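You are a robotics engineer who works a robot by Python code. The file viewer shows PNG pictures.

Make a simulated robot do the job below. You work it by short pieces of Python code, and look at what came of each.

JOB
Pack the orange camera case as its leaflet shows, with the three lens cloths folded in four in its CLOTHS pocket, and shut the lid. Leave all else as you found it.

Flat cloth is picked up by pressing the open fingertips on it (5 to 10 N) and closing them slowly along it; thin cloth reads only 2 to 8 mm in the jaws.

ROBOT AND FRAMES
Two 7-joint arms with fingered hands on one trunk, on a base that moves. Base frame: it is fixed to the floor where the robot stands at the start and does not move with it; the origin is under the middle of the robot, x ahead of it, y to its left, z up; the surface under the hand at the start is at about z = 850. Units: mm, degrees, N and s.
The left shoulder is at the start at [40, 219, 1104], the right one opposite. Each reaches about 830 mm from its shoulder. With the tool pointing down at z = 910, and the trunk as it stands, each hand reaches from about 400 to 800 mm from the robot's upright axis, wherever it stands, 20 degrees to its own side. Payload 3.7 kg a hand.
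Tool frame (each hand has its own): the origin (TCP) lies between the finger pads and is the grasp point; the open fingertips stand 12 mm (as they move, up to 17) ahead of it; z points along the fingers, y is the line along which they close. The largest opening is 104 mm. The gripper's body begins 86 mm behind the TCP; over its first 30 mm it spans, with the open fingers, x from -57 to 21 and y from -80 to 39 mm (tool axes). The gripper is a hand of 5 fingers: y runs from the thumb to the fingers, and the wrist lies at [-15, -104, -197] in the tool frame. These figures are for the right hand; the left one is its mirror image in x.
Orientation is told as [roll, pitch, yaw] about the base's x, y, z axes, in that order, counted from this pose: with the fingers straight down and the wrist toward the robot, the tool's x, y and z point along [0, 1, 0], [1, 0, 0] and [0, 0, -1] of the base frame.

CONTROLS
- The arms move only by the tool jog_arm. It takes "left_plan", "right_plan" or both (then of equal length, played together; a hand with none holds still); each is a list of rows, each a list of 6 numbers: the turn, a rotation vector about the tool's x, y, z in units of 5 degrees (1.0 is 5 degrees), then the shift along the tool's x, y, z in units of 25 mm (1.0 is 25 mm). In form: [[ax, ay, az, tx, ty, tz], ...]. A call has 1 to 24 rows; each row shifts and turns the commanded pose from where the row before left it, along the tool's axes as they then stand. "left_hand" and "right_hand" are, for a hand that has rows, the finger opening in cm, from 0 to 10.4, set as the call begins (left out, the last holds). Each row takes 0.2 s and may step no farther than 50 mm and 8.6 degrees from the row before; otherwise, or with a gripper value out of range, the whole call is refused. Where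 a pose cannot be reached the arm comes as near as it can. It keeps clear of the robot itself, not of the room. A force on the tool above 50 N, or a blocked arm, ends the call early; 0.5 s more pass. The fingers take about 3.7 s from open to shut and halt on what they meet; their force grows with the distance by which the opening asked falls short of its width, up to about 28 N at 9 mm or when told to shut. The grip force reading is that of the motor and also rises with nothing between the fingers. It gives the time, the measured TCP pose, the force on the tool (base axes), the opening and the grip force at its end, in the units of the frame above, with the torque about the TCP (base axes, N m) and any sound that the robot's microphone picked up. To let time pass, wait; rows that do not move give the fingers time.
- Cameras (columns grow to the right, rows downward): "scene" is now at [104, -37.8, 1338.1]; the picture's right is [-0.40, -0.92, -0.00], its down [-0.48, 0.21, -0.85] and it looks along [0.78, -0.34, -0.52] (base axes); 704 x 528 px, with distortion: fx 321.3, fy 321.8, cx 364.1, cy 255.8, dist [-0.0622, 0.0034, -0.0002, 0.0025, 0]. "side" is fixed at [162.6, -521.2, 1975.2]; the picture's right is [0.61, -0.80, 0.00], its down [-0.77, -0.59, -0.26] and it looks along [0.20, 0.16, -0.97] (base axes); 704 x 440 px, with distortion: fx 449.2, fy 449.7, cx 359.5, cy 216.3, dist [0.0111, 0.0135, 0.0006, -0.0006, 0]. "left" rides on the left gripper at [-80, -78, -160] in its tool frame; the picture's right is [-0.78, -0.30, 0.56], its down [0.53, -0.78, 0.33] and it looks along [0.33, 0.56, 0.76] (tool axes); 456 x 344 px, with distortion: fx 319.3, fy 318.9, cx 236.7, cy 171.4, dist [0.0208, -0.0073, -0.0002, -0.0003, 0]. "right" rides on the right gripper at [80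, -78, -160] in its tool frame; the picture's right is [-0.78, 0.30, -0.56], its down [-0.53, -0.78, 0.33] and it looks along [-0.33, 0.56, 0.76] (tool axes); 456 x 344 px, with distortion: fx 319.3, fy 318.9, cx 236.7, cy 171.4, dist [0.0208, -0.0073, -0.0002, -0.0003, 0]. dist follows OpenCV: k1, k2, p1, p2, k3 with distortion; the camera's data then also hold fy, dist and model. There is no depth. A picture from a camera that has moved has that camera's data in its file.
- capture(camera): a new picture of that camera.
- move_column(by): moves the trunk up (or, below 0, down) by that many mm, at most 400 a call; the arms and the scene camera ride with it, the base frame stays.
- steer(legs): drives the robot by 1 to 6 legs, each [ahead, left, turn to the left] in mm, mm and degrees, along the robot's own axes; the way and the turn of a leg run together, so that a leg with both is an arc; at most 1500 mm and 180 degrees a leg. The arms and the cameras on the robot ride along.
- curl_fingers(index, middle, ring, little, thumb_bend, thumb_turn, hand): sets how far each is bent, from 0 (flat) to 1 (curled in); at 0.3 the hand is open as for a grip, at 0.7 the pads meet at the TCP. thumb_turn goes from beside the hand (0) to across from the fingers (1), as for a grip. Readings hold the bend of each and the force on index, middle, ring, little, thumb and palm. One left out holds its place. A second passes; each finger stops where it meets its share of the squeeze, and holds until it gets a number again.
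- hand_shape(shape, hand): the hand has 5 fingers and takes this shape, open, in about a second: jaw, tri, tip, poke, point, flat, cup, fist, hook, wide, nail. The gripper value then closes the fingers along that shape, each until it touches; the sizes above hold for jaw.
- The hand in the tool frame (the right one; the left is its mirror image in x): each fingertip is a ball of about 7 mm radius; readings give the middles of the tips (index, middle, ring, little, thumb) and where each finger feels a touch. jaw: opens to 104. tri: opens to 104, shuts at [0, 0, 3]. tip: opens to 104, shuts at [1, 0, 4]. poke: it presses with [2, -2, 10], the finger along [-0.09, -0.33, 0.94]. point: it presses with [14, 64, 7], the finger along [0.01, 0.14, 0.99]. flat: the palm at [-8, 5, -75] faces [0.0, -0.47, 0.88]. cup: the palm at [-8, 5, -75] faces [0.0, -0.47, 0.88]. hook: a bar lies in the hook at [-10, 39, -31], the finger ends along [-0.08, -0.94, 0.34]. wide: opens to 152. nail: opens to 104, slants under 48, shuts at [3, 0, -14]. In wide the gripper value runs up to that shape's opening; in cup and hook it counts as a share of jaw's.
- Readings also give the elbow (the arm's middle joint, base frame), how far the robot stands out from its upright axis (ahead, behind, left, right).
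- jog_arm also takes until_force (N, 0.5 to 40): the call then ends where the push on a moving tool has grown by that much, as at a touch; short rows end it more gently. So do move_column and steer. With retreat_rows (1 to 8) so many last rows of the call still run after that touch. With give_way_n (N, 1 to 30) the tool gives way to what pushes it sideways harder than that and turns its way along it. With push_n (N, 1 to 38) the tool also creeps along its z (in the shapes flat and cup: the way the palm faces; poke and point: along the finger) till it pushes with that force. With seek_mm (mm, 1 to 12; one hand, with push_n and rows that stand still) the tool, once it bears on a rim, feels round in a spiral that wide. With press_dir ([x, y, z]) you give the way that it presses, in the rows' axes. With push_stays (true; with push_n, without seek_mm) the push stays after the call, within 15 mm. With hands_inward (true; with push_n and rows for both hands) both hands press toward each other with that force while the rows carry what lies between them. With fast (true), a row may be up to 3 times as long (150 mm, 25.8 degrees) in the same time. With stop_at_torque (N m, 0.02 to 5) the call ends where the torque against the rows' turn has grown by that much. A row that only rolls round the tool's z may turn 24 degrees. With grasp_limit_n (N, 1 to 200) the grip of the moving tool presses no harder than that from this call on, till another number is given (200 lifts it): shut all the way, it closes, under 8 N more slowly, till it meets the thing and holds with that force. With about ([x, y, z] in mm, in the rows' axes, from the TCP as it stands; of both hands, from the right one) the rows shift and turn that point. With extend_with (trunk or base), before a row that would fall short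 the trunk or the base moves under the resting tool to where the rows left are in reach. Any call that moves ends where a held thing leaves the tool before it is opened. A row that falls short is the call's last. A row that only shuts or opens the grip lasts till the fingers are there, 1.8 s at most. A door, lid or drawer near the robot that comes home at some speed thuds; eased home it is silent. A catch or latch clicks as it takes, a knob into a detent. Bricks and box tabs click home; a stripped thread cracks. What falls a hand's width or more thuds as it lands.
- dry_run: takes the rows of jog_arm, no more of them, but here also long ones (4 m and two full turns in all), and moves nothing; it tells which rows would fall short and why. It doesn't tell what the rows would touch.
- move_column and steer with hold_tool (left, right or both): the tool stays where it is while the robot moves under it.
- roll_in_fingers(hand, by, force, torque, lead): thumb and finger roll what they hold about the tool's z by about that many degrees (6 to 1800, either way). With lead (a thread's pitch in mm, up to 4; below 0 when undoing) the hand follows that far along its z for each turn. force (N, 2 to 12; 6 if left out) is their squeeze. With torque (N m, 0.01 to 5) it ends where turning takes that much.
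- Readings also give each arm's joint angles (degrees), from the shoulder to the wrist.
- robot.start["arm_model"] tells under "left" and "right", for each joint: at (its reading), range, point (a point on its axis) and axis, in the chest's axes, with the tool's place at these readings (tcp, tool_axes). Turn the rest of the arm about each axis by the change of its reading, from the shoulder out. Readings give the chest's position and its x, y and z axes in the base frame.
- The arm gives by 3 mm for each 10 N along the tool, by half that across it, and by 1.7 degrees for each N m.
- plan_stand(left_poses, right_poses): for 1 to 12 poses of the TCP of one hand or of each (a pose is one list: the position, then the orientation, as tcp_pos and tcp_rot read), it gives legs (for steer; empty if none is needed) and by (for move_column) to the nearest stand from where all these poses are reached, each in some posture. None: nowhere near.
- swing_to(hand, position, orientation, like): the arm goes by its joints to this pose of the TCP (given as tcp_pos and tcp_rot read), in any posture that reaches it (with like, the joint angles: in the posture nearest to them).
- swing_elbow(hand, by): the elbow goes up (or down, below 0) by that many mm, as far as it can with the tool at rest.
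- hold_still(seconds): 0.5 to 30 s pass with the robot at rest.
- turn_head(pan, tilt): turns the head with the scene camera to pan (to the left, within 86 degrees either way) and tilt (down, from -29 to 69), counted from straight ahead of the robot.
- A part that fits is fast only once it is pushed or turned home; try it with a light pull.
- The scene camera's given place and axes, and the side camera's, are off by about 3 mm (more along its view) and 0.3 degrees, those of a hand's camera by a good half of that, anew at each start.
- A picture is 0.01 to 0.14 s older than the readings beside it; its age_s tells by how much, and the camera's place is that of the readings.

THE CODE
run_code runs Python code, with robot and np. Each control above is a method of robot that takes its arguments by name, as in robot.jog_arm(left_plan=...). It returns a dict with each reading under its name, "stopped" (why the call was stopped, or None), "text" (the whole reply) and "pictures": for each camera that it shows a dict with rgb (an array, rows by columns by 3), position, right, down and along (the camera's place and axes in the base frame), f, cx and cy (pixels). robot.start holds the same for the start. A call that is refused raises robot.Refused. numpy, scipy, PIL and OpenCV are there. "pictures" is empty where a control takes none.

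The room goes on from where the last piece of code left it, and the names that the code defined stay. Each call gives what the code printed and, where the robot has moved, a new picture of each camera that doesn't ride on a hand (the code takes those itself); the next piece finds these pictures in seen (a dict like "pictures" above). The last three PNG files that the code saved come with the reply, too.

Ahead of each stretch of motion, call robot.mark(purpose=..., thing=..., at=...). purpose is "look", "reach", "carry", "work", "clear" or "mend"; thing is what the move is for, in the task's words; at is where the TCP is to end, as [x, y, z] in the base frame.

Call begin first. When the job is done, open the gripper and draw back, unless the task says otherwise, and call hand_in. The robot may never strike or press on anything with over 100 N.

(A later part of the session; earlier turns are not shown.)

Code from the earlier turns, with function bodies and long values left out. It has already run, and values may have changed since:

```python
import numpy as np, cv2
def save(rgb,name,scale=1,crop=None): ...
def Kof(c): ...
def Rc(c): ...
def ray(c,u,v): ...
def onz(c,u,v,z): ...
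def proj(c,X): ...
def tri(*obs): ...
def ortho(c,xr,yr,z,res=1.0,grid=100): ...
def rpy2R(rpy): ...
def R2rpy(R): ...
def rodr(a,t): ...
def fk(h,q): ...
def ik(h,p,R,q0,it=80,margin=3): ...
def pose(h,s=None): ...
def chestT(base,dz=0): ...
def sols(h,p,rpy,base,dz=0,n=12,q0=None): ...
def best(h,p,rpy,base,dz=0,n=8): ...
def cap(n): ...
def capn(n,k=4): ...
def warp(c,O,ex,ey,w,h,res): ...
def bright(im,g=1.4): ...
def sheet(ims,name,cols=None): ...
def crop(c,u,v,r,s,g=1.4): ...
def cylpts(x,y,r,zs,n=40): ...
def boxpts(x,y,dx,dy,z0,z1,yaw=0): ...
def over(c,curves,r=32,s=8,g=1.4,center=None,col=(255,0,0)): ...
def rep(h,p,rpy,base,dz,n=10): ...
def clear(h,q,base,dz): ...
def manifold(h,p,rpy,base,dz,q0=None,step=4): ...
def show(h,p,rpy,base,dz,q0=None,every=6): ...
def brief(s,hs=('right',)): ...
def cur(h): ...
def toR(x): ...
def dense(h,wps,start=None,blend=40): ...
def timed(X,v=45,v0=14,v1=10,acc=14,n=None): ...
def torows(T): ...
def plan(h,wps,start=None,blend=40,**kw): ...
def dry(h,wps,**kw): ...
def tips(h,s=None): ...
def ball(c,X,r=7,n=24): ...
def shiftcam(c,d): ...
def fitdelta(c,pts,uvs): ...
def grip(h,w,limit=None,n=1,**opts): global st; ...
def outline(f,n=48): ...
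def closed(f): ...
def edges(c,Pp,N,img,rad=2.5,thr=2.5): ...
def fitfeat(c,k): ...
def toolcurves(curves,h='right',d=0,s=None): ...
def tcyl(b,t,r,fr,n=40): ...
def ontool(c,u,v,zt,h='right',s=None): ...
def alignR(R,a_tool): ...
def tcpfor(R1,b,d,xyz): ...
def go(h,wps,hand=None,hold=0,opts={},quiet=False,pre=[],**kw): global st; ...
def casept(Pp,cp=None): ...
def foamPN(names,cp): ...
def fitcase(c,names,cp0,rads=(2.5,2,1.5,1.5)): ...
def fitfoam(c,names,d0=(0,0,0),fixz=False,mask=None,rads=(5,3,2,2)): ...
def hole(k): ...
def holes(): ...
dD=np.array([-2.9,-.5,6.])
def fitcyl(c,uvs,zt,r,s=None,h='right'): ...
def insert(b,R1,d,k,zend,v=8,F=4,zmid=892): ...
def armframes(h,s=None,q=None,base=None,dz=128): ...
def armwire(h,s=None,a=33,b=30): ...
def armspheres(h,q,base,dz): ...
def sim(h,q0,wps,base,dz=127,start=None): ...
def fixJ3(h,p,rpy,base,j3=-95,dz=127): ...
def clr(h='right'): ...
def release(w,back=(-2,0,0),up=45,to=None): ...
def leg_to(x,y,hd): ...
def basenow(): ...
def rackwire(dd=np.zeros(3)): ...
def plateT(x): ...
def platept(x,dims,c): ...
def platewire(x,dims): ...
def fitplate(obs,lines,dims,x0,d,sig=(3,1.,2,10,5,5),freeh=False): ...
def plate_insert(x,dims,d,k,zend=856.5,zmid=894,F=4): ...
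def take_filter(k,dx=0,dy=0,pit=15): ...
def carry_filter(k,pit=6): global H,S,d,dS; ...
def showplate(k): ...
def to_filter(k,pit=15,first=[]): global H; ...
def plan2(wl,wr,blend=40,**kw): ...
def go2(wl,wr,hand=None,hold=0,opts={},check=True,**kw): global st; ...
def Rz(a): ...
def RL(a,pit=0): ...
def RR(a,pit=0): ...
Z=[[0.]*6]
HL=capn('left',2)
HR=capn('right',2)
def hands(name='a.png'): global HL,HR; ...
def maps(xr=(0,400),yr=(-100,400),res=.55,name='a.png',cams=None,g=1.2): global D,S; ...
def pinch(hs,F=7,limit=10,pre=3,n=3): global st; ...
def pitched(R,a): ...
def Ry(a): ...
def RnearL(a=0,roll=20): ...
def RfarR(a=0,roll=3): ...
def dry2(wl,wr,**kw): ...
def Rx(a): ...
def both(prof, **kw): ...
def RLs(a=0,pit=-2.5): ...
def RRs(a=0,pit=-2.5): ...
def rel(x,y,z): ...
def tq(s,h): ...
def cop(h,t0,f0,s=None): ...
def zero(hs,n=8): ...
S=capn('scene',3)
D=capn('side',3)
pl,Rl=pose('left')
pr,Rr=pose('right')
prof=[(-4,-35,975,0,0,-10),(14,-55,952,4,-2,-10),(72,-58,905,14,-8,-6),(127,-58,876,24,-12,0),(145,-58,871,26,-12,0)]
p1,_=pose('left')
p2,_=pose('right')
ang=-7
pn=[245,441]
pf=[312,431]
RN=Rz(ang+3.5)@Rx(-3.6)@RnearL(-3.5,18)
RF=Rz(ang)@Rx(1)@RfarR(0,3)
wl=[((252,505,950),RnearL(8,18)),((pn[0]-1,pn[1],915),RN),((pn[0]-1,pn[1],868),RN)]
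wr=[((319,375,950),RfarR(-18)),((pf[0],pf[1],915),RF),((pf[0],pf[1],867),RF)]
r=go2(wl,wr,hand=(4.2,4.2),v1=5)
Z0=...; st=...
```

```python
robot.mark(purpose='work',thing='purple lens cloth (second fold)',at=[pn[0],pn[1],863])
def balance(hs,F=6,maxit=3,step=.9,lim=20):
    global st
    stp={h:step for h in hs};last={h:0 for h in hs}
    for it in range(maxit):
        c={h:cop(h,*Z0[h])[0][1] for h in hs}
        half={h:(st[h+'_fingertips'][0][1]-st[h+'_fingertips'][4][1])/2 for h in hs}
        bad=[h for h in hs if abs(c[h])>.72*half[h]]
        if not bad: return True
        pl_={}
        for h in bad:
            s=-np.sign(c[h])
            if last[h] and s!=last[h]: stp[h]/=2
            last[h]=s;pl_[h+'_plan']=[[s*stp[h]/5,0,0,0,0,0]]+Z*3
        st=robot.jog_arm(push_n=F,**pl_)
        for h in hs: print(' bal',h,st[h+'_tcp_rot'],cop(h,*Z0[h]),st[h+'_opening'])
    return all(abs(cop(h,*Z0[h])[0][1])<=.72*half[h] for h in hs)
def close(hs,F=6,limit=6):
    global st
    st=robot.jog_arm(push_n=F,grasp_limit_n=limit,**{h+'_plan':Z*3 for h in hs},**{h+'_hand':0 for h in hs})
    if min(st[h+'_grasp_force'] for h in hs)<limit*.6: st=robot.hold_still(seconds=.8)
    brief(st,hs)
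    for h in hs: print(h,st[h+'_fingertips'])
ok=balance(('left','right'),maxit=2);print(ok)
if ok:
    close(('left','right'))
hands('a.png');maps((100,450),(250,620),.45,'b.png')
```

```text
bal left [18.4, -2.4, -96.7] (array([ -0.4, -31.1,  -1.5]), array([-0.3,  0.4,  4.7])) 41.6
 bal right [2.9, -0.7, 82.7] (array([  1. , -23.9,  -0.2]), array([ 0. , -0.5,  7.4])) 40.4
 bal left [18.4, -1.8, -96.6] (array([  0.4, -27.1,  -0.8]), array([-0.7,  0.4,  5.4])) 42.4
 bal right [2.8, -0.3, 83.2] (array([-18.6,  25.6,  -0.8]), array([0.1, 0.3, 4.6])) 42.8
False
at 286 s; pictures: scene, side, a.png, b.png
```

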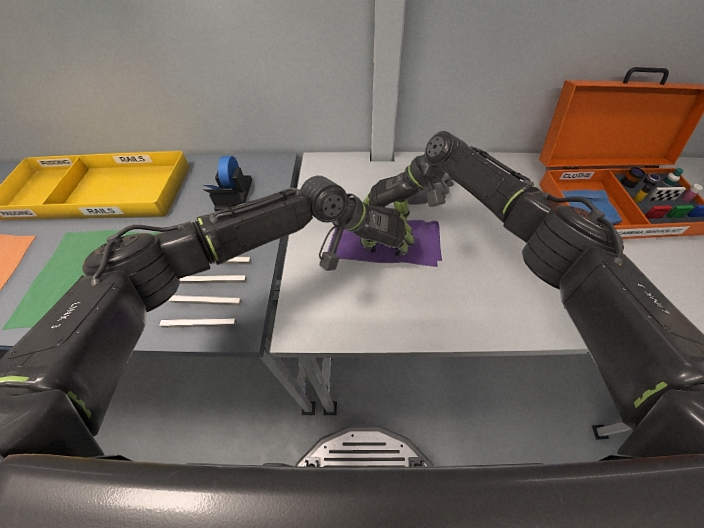

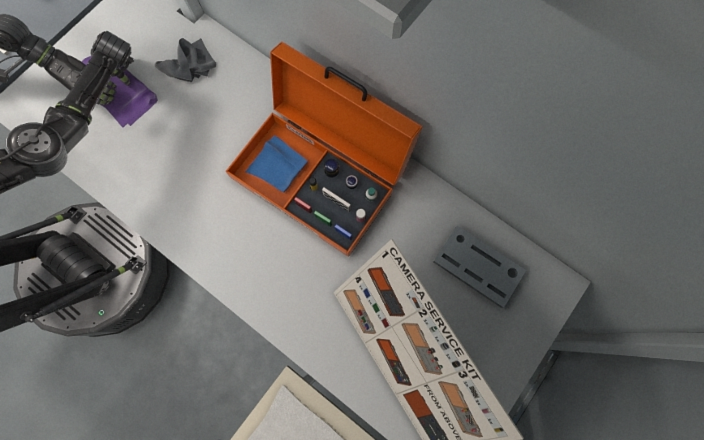

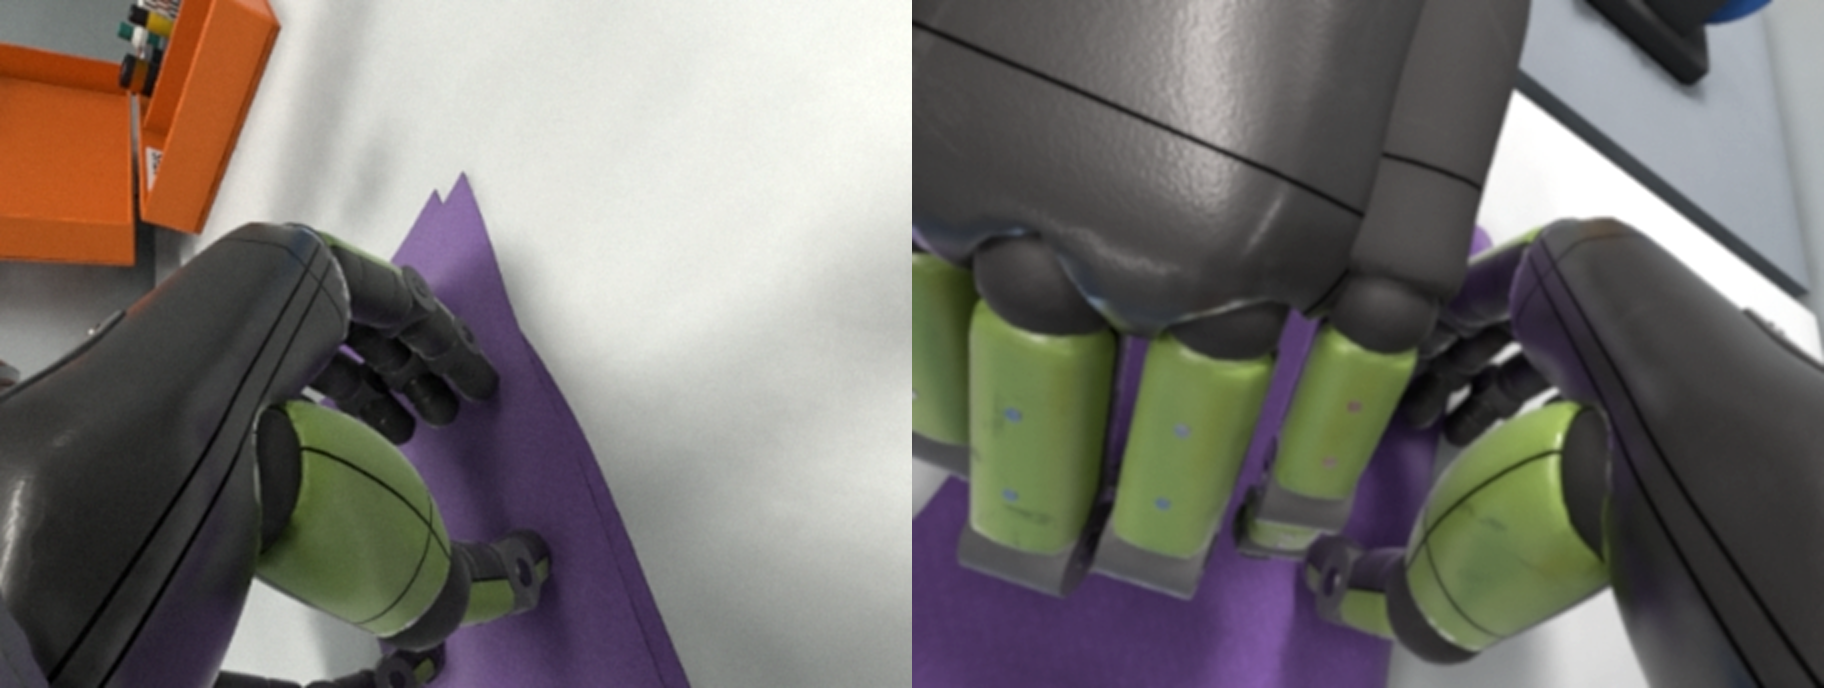

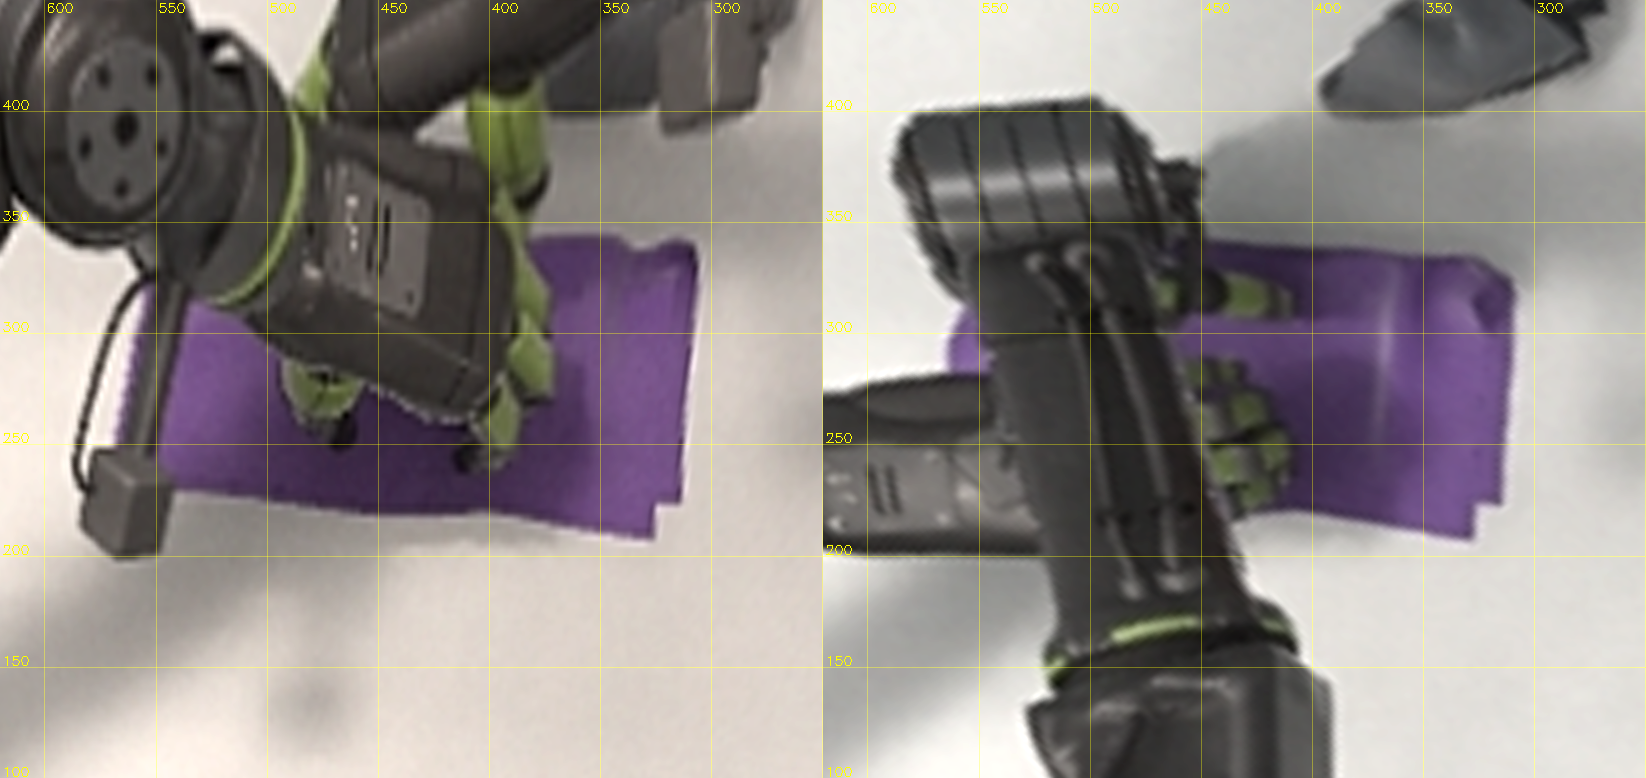

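```python
st=robot.jog_arm(push_n=7,left_plan=[[.3/5,0,0,0,0,0]]+Z,right_plan=[[-.45/5,0,0,0,0,0]]+Z)
for h in ('left','right'): print(' bal',h,st[h+'_tcp_rot'],cop(h,*Z0[h]),st[h+'_opening'])
close(('left','right'),F=7)
hands('a.png');maps((100,450),(250,620),.45,'b.png')
```

```text
bal left [18.5, -1.4, -96.1] (array([0.7, 9.1, 0.5]), array([0.1, 0.7, 5.2])) 42.4
 bal right [2.7, -0.3, 83.2] (array([-17.5,  15.7,  -0.7]), array([-0.4,  0.5,  7. ])) 40.8
t 289.7 stopped: None base [-280.7, 485.8, -0.2] chest [-276.9, 486.7, 1231.3]
  left [247.4, 440.0, 864.2] [18.6, -1.7, -96.1] F [1.5, -2.0, 7.4] open 0.0 grip 6.7 
    q [62.5, 18.6, -80.6, 76.3, 80.9, -44.1, -52.8] el [35.0, 787.9, 1092.8] ff [0.0, 0.0, 0.1, 0.1, 0.0, 0.1]
  right [311.6, 432.1, 859.2] [2.8, -0.5, 83.2] F [-1.3, -1.3, 6.7] open 0.0 grip 6.7 
    q [66.9, 11.5, -71.1, 37.6, 101.7, -65.7, -69.1] el [50.9, 223.0, 1114.0] ff [0.0, 0.0, 0.0, 0.0, 0.1, 0.0]
   ["left joints allow a turn about the tool's z of: [90.0, -120.0]", "right joints allow a turn about the tool's z of: [100.0, -10.0]"]
left [[-6.7, 5.2, 5.1], [12.1, 2.9, 6.0], [28.1, 0.3, -0.1], [42.2, 1.8, -12.1], [0.8, -8.0, 3.8]]
right [[4.4, 3.1, 4.2], [-11.0, 2.6, 4.8], [-27.7, -0.2, -0.4], [-42.7, 1.8, -11.9], [-0.3, -12.2, 2.7]]
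at 290 s; pictures: scene, side, a.png, b.png
```

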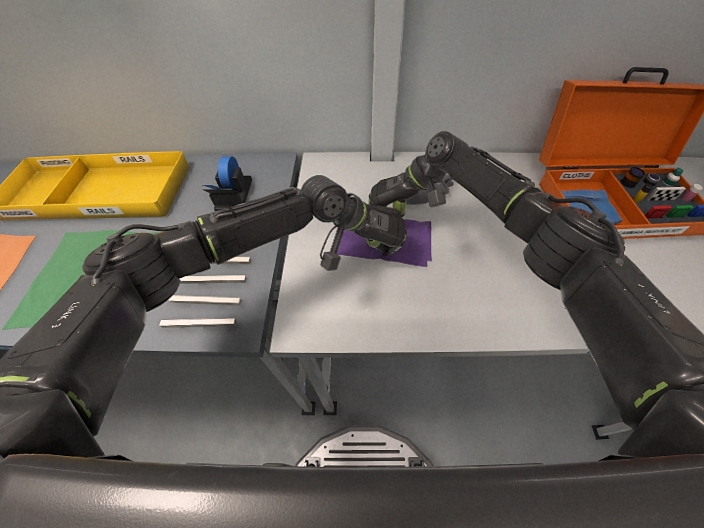

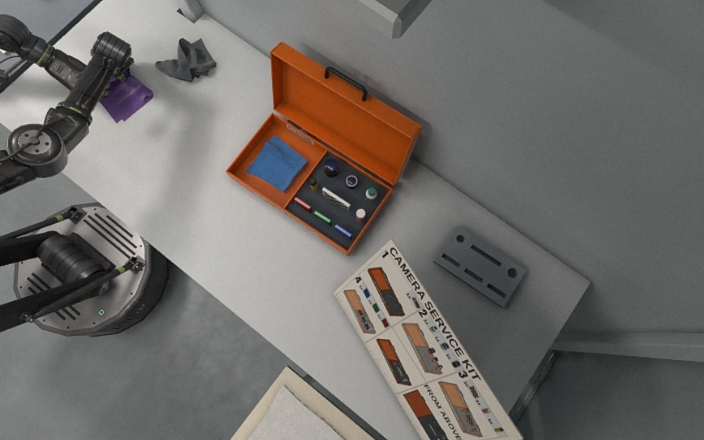

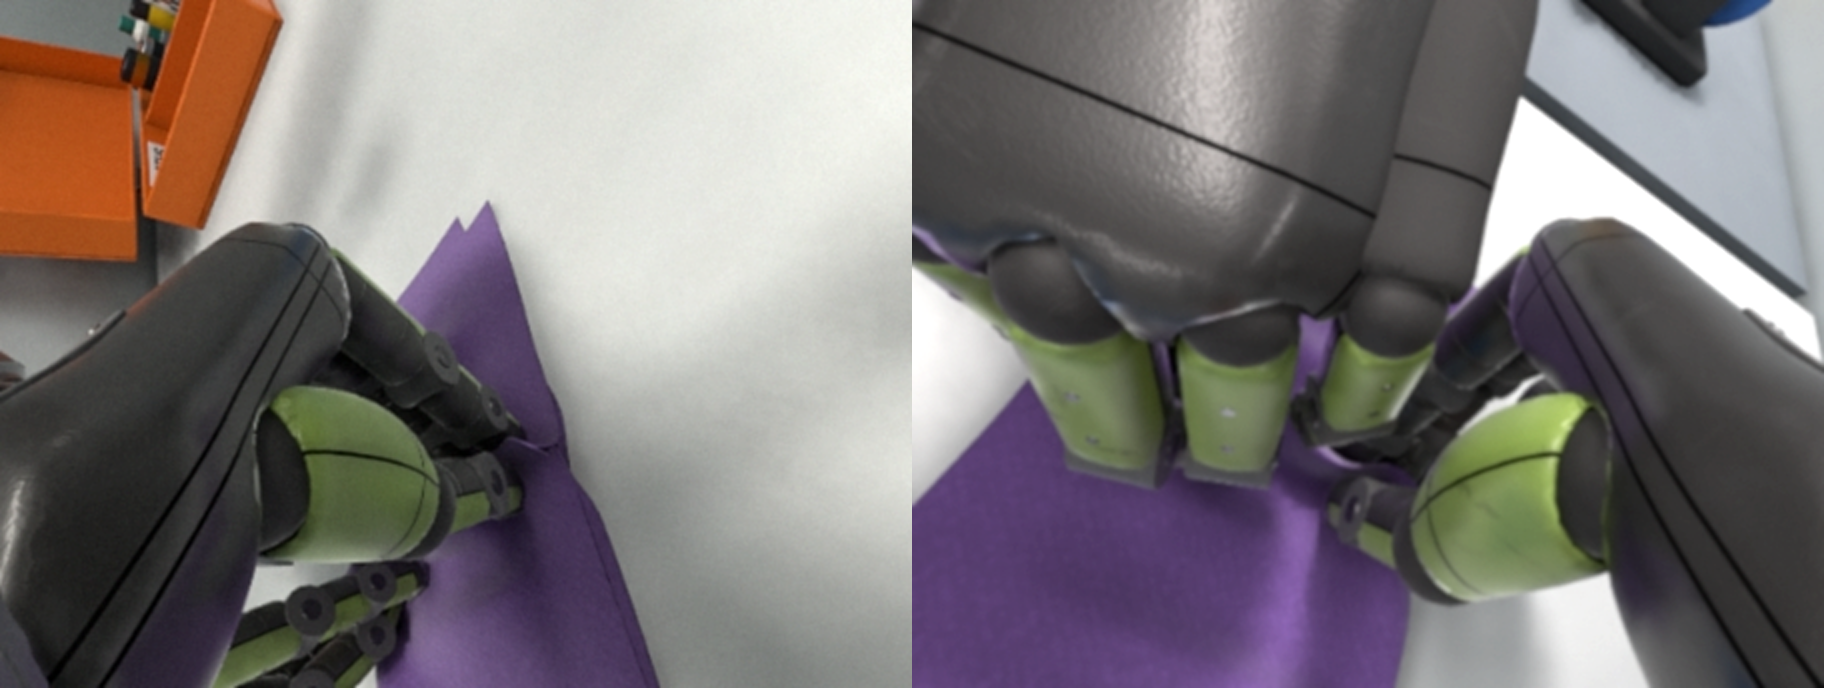

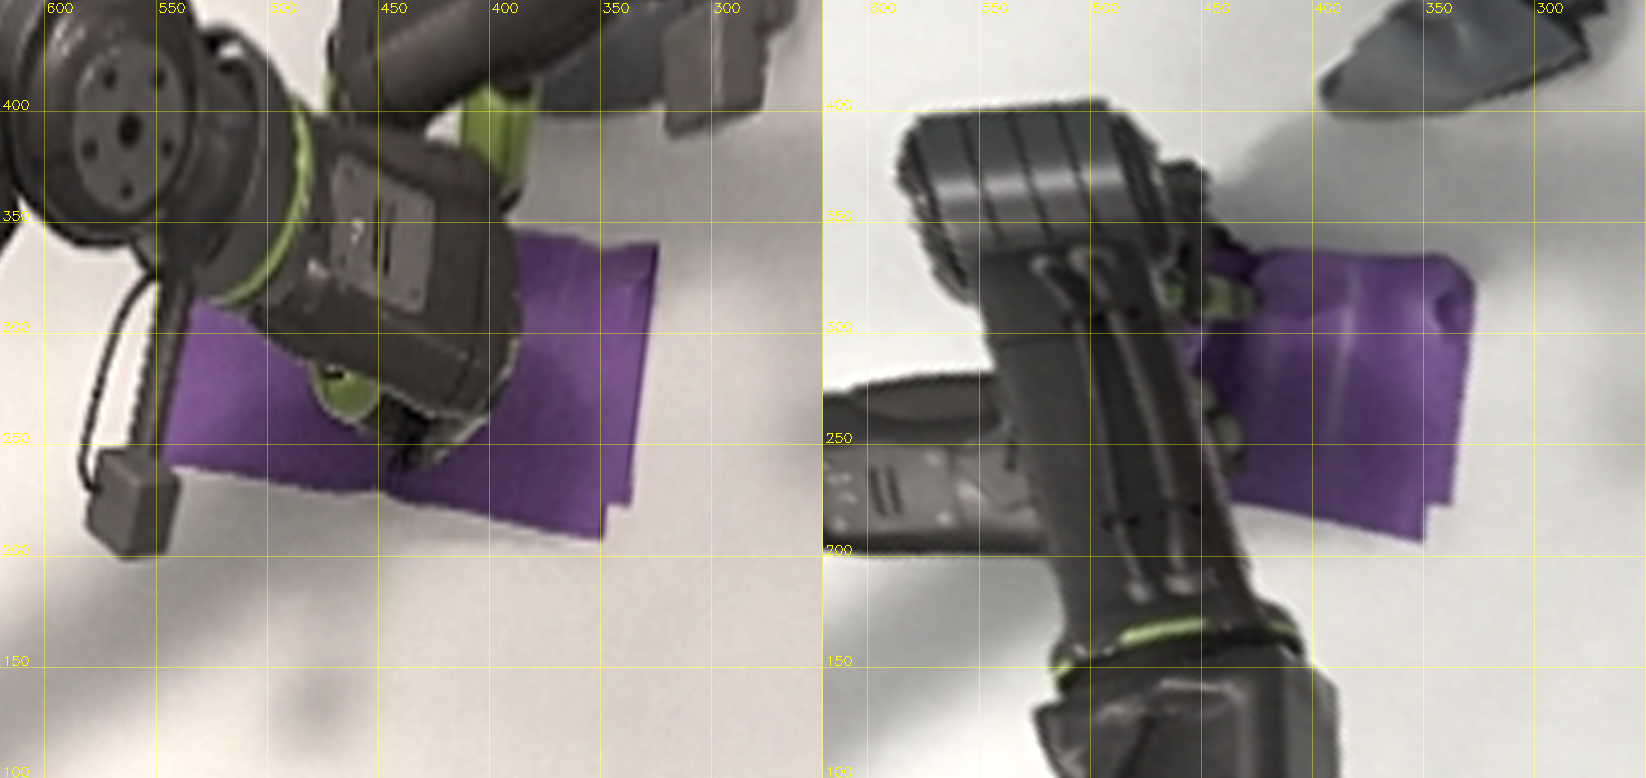

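```python
pl,Rl=pose('left');pr,Rr=pose('right')
go2([(pl+[0,0,32],None)],[(pr+[0,0,32],None)],v=8,v0=3,v1=8)
print(st['left_fingertips'],st['right_fingertips'])
hands('a.png')
```

```text
t 291.0 stopped: None base [-280.7, 485.8, -0.2] chest [-275.3, 487.0, 1231.2]
  left [247.2, 441.4, 891.7] [18.4, -1.3, -96.1] F [0.9, -0.5, 0.2] open 0.0 grip 6.3 
    q [65.0, 19.7, -79.7, 79.7, 80.6, -47.0, -49.5] el [39.0, 794.2, 1106.0] ff [0.0, 0.0, 0.0, 0.1, 0.0, 0.1]
  right [311.1, 431.2, 887.5] [2.8, -0.5, 83.2] F [-0.4, 0.1, 0.5] open 0.0 grip 6.2 
    q [68.5, 14.4, -70.7, 44.0, 100.7, -67.1, -64.1] el [51.8, 206.8, 1124.0] ff [0.0, 0.1, 0.0, 0.0, 0.1, 0.0]
   ["left joints allow a turn about the tool's z of: [120.0, -130.0]", "right joints allow a turn about the tool's z of: [100.0, -10.0]"]
   err [array([-0.2,  1.4, -4.5]), array([-0.5, -0.9, -3.7])] 5 rows
[[-6.7, 5.2, 5.1], [12.3, 1.1, 6.9], [28.1, 0.3, -0.1], [42.2, 1.8, -12.1], [0.8, -8.0, 3.8]] [[4.4, 3.1, 4.2], [-11.0, 2.6, 4.8], [-27.7, -0.2, -0.4], [-42.7, 1.8, -11.9], [0.3, -11.1, 3.5]]
at 291 s; pictures: scene, side, a.png
```

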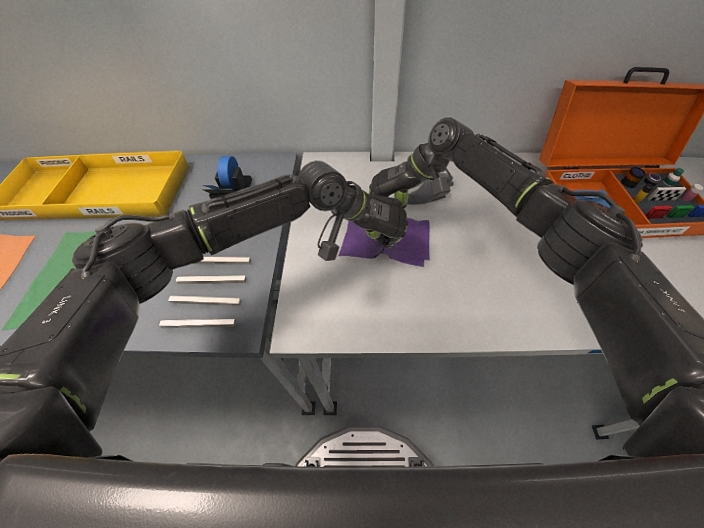

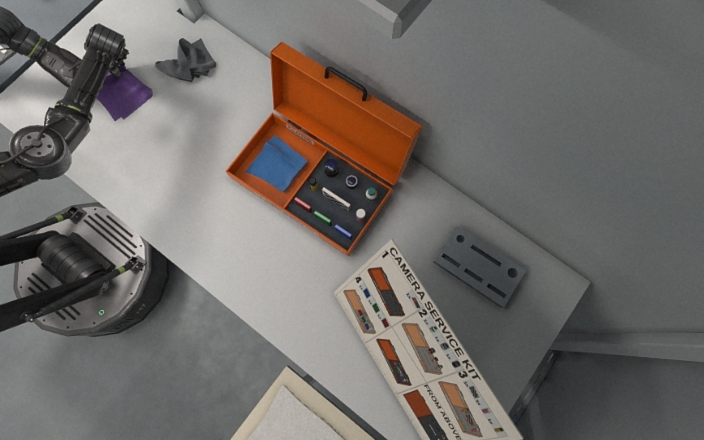

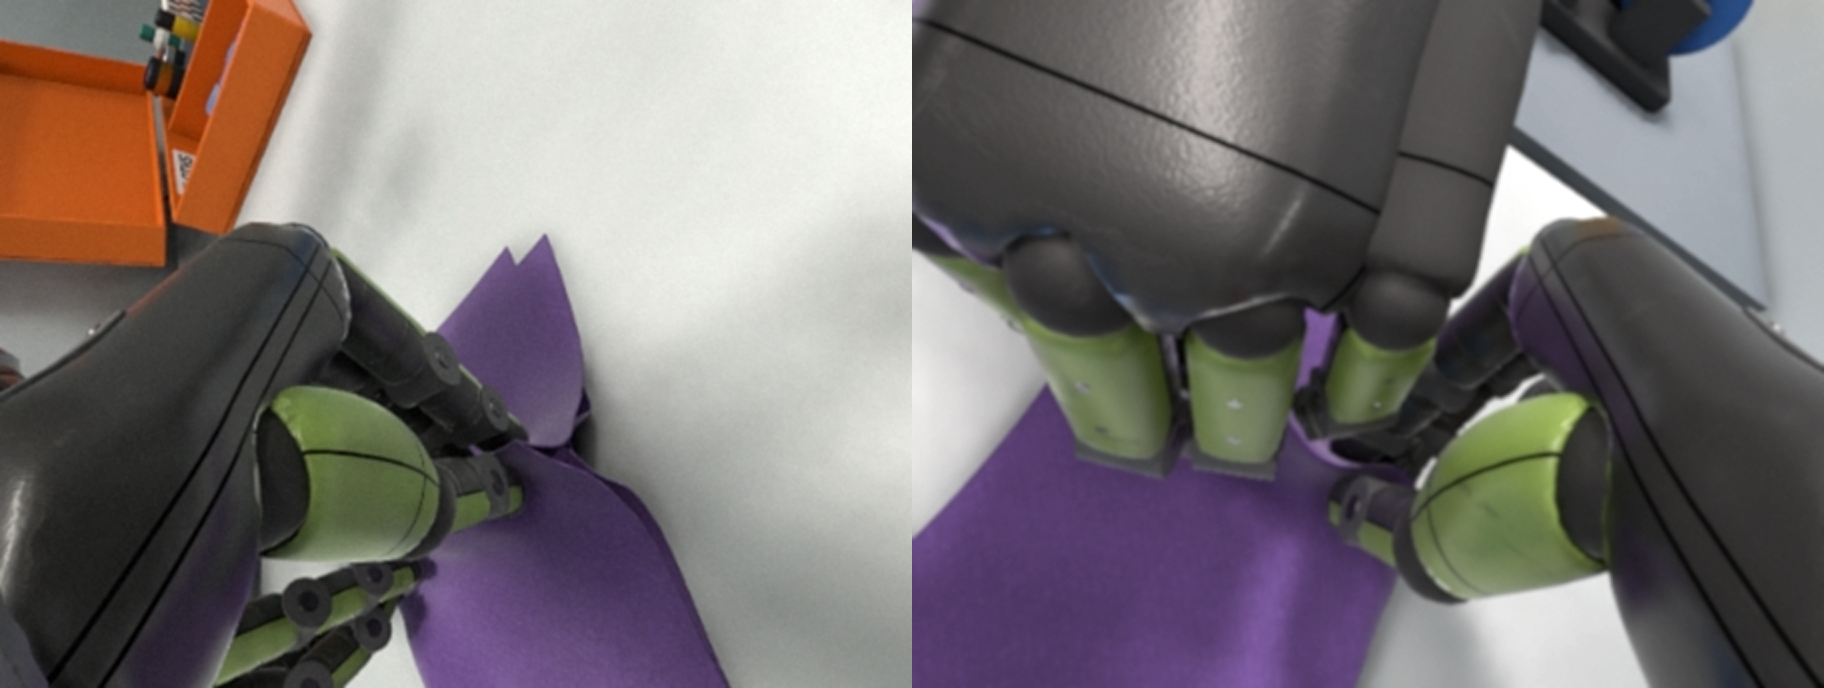

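```python
S=capn('scene',4);HL=capn('left',4)
sheet([crop(HL,280,225,55,8,1.8),crop(S,385,245,40,11,1.6)],'d.png')
```

```text
at 291 s; pictures: d.png
```

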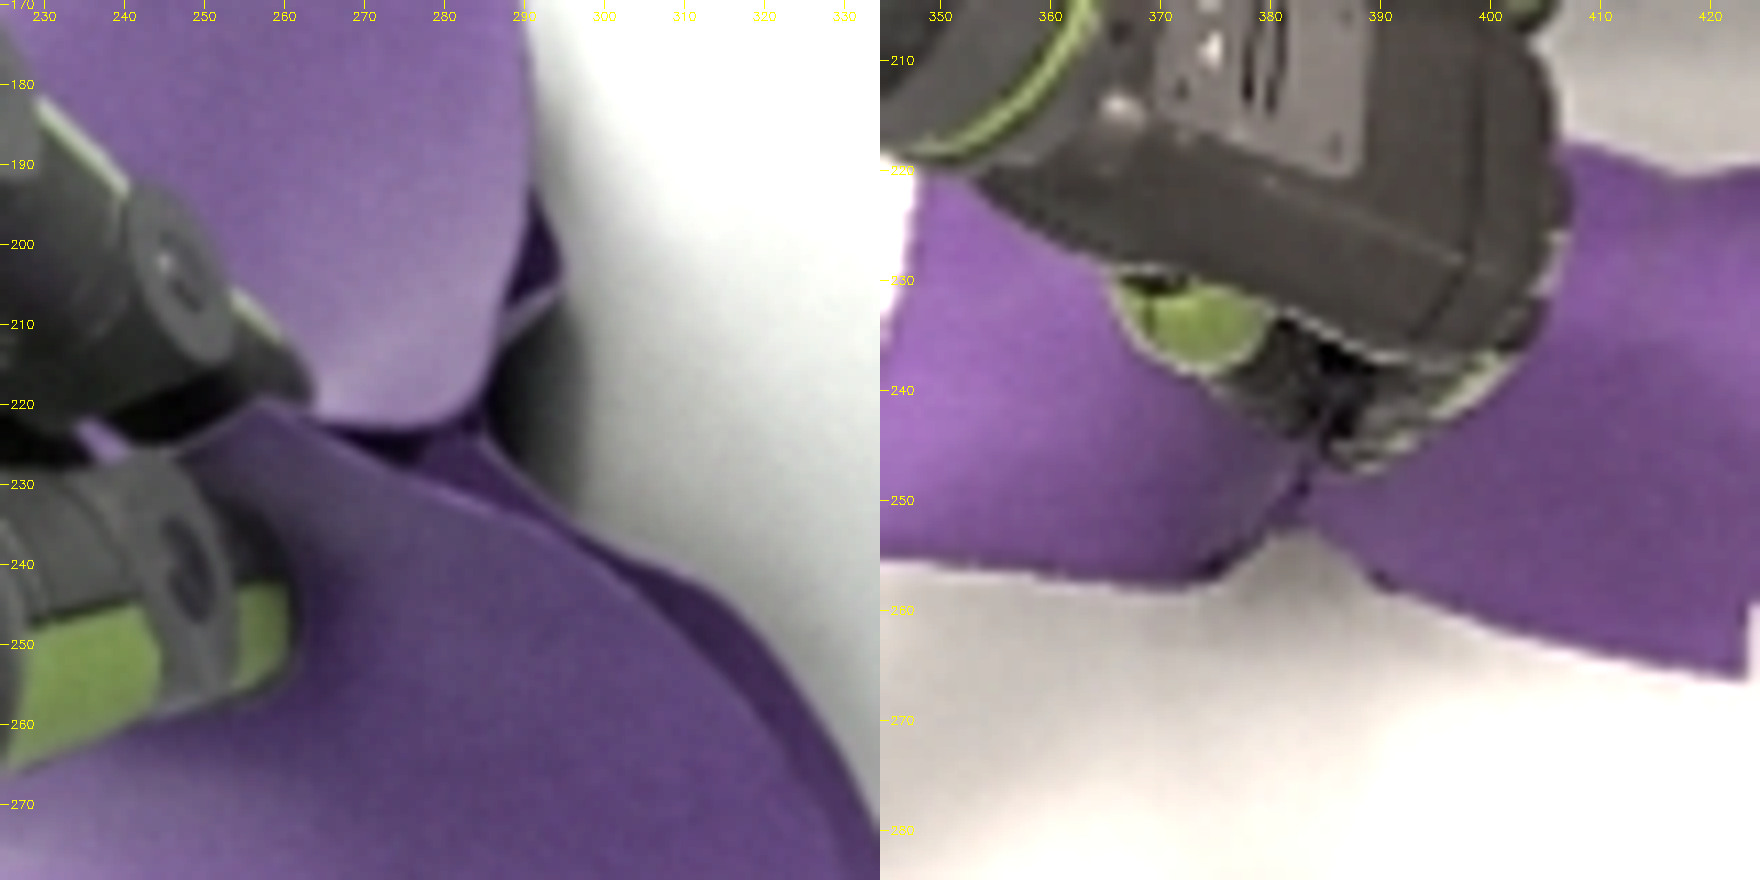

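```python
print(tri((S,381,252.5),(HL,284,219)),tri((S,383,246),(HL,257,220)))
go2([(pl+[0,0,58],None)],[(pr+[0,0,58],None)],v=8,v0=4,v1=8)
S=capn('scene',4);HL=capn('left',4)
sheet([crop(HL,290,225,88,5,1.8),crop(S,385,245,40,11,1.6)],'d.png')
```

```text
(array([224.3, 449.1, 880.6]), [0.2, 0.2]) (array([231.8, 445.2, 893.8]), [0.3, 0.3])
t 292.3 stopped: None base [-280.7, 485.8, -0.2] chest [-275.3, 486.7, 1231.2]
  left [246.7, 439.4, 922.3] [18.4, -1.3, -96.1] F [0.9, -0.3, 0.3] open 0.0 grip 5.9 
    q [67.6, 20.3, -78.5, 82.3, 80.9, -49.8, -46.7] el [44.1, 796.8, 1118.8] ff [0.0, 0.0, 0.0, 0.0, 0.0, 0.0]
  right [311.9, 432.2, 917.3] [2.9, -0.5, 83.1] F [-0.4, -0.2, 0.3] open 0.0 grip 6.1 
    q [70.7, 15.6, -70.0, 47.2, 100.2, -69.1, -60.6] el [54.9, 200.2, 1134.9] ff [0.0, 0.0, 0.0, 0.1, 0.0, 0.1]
   ["left joints allow a turn about the tool's z of: [120.0, -150.0]", "right joints allow a turn about the tool's z of: [100.0, -10.0]"]
   err [array([-0.7, -0.6,  0.1]), array([0.3, 0.1, 0.1])] 4 rows
at 292 s; pictures: scene, side, d.png
```

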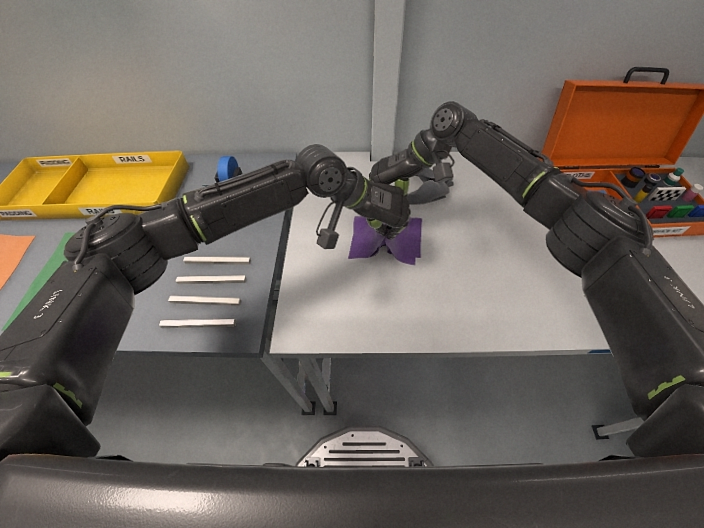

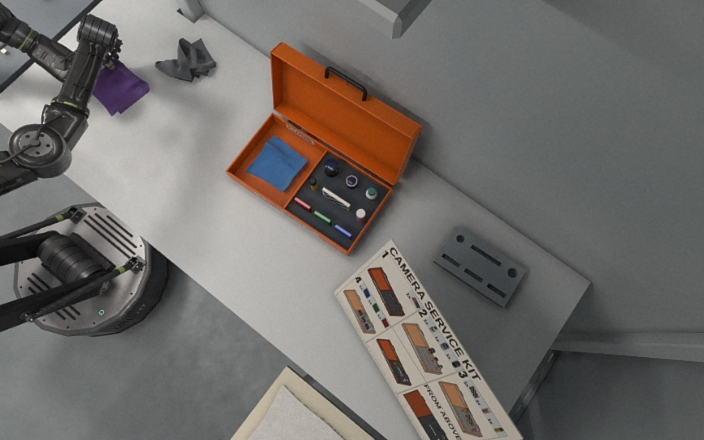

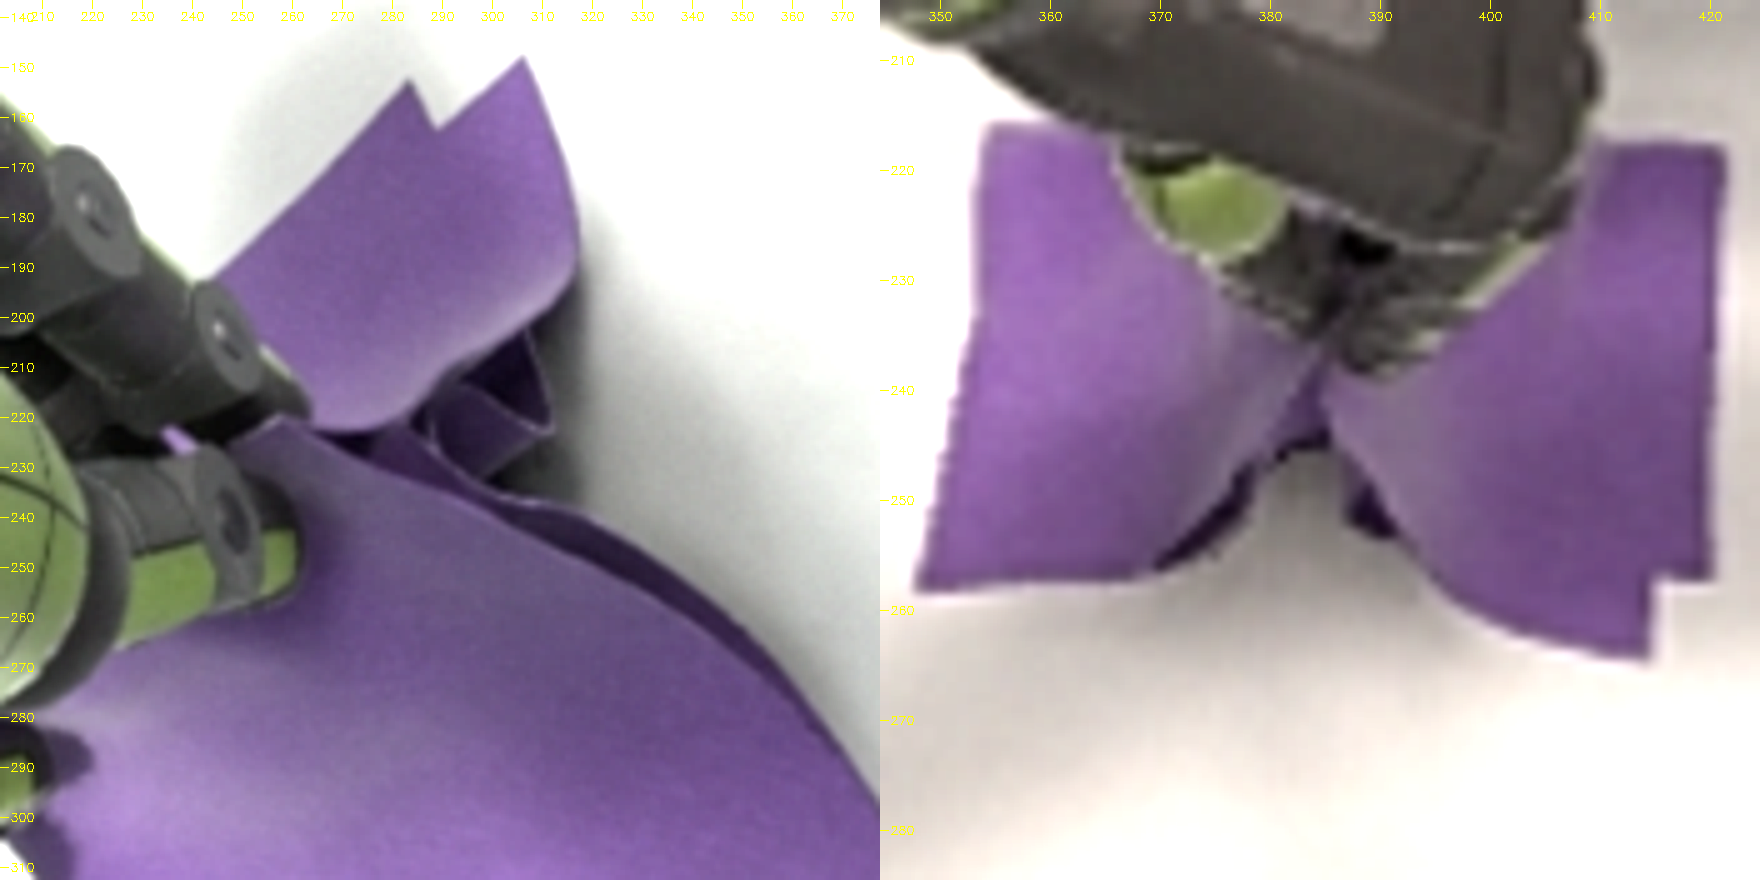

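```python
print(tri((S,383,244),(HL,287,221)),tri((S,384.5,236),(HL,257,220)),tri((S,387,251.5),(HL,312,222)))
```

```text
(array([227.5, 445.8, 905.4]), [0.2, 0.2]) (array([232.3, 443.4, 925. ]), [0.7, 0.7]) (array([238.4, 434.8, 863.6]), [0.8, 0.8])
at 292 s; pictures: none, as the robot has not moved
```

```python
go2([(pl+[0,0,142],None)],[(pr+[0,0,142],None)],v=16,v0=6)
print(st['left_fingertips'],st['right_fingertips'])
hands('a.png');S=capn('scene',3);D=capn('side',3)
sheet([crop(S,385,220,60,7),crop(D,110,70,70,6)],'b.png')
```

```text
t 294.1 stopped: None base [-280.7, 485.8, -0.2] chest [-275.3, 486.8, 1231.4]
  left [248.3, 439.5, 1006.8] [18.3, -1.4, -96.5] F [-0.1, -0.3, 0.2] open 0.0 grip 5.6 
    q [76.0, 21.1, -75.8, 85.7, 85.8, -56.9, -42.7] el [55.9, 801.8, 1163.2] ff [0.0, 0.0, 0.0, 0.0, 0.0, 0.1]
  right [311.5, 432.1, 1000.6] [2.9, -0.5, 83.1] F [0.5, -0.5, 0.0] open 0.0 grip 5.8 
    q [78.1, 18.3, -70.0, 53.3, 102.3, -74.3, -53.1] el [60.9, 186.0, 1175.0] ff [0.0, 0.1, 0.1, 0.0, 0.1, 0.1]
   ["left joints allow a turn about the tool's z of: [130.0, -140.0]", "right joints allow a turn about the tool's z of: [100.0, -20.0]"]
   err [array([ 0.9, -0.5,  0.6]), array([-0.1,  0. , -0.6])] 6 rows
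[[-6.7, 5.2, 5.1], [12.3, 1.1, 6.9], [28.1, 0.3, -0.1], [42.2, 1.8, -12.1], [0.8, -8.0, 3.8]] [[6.5, 3.0, 3.3], [-11.0, 2.6, 4.8], [-27.7, -0.2, -0.4], [-42.7, 1.8, -11.9], [0.3, -11.1, 3.5]]
at 295 s; pictures: scene, side, a.png, b.png
```

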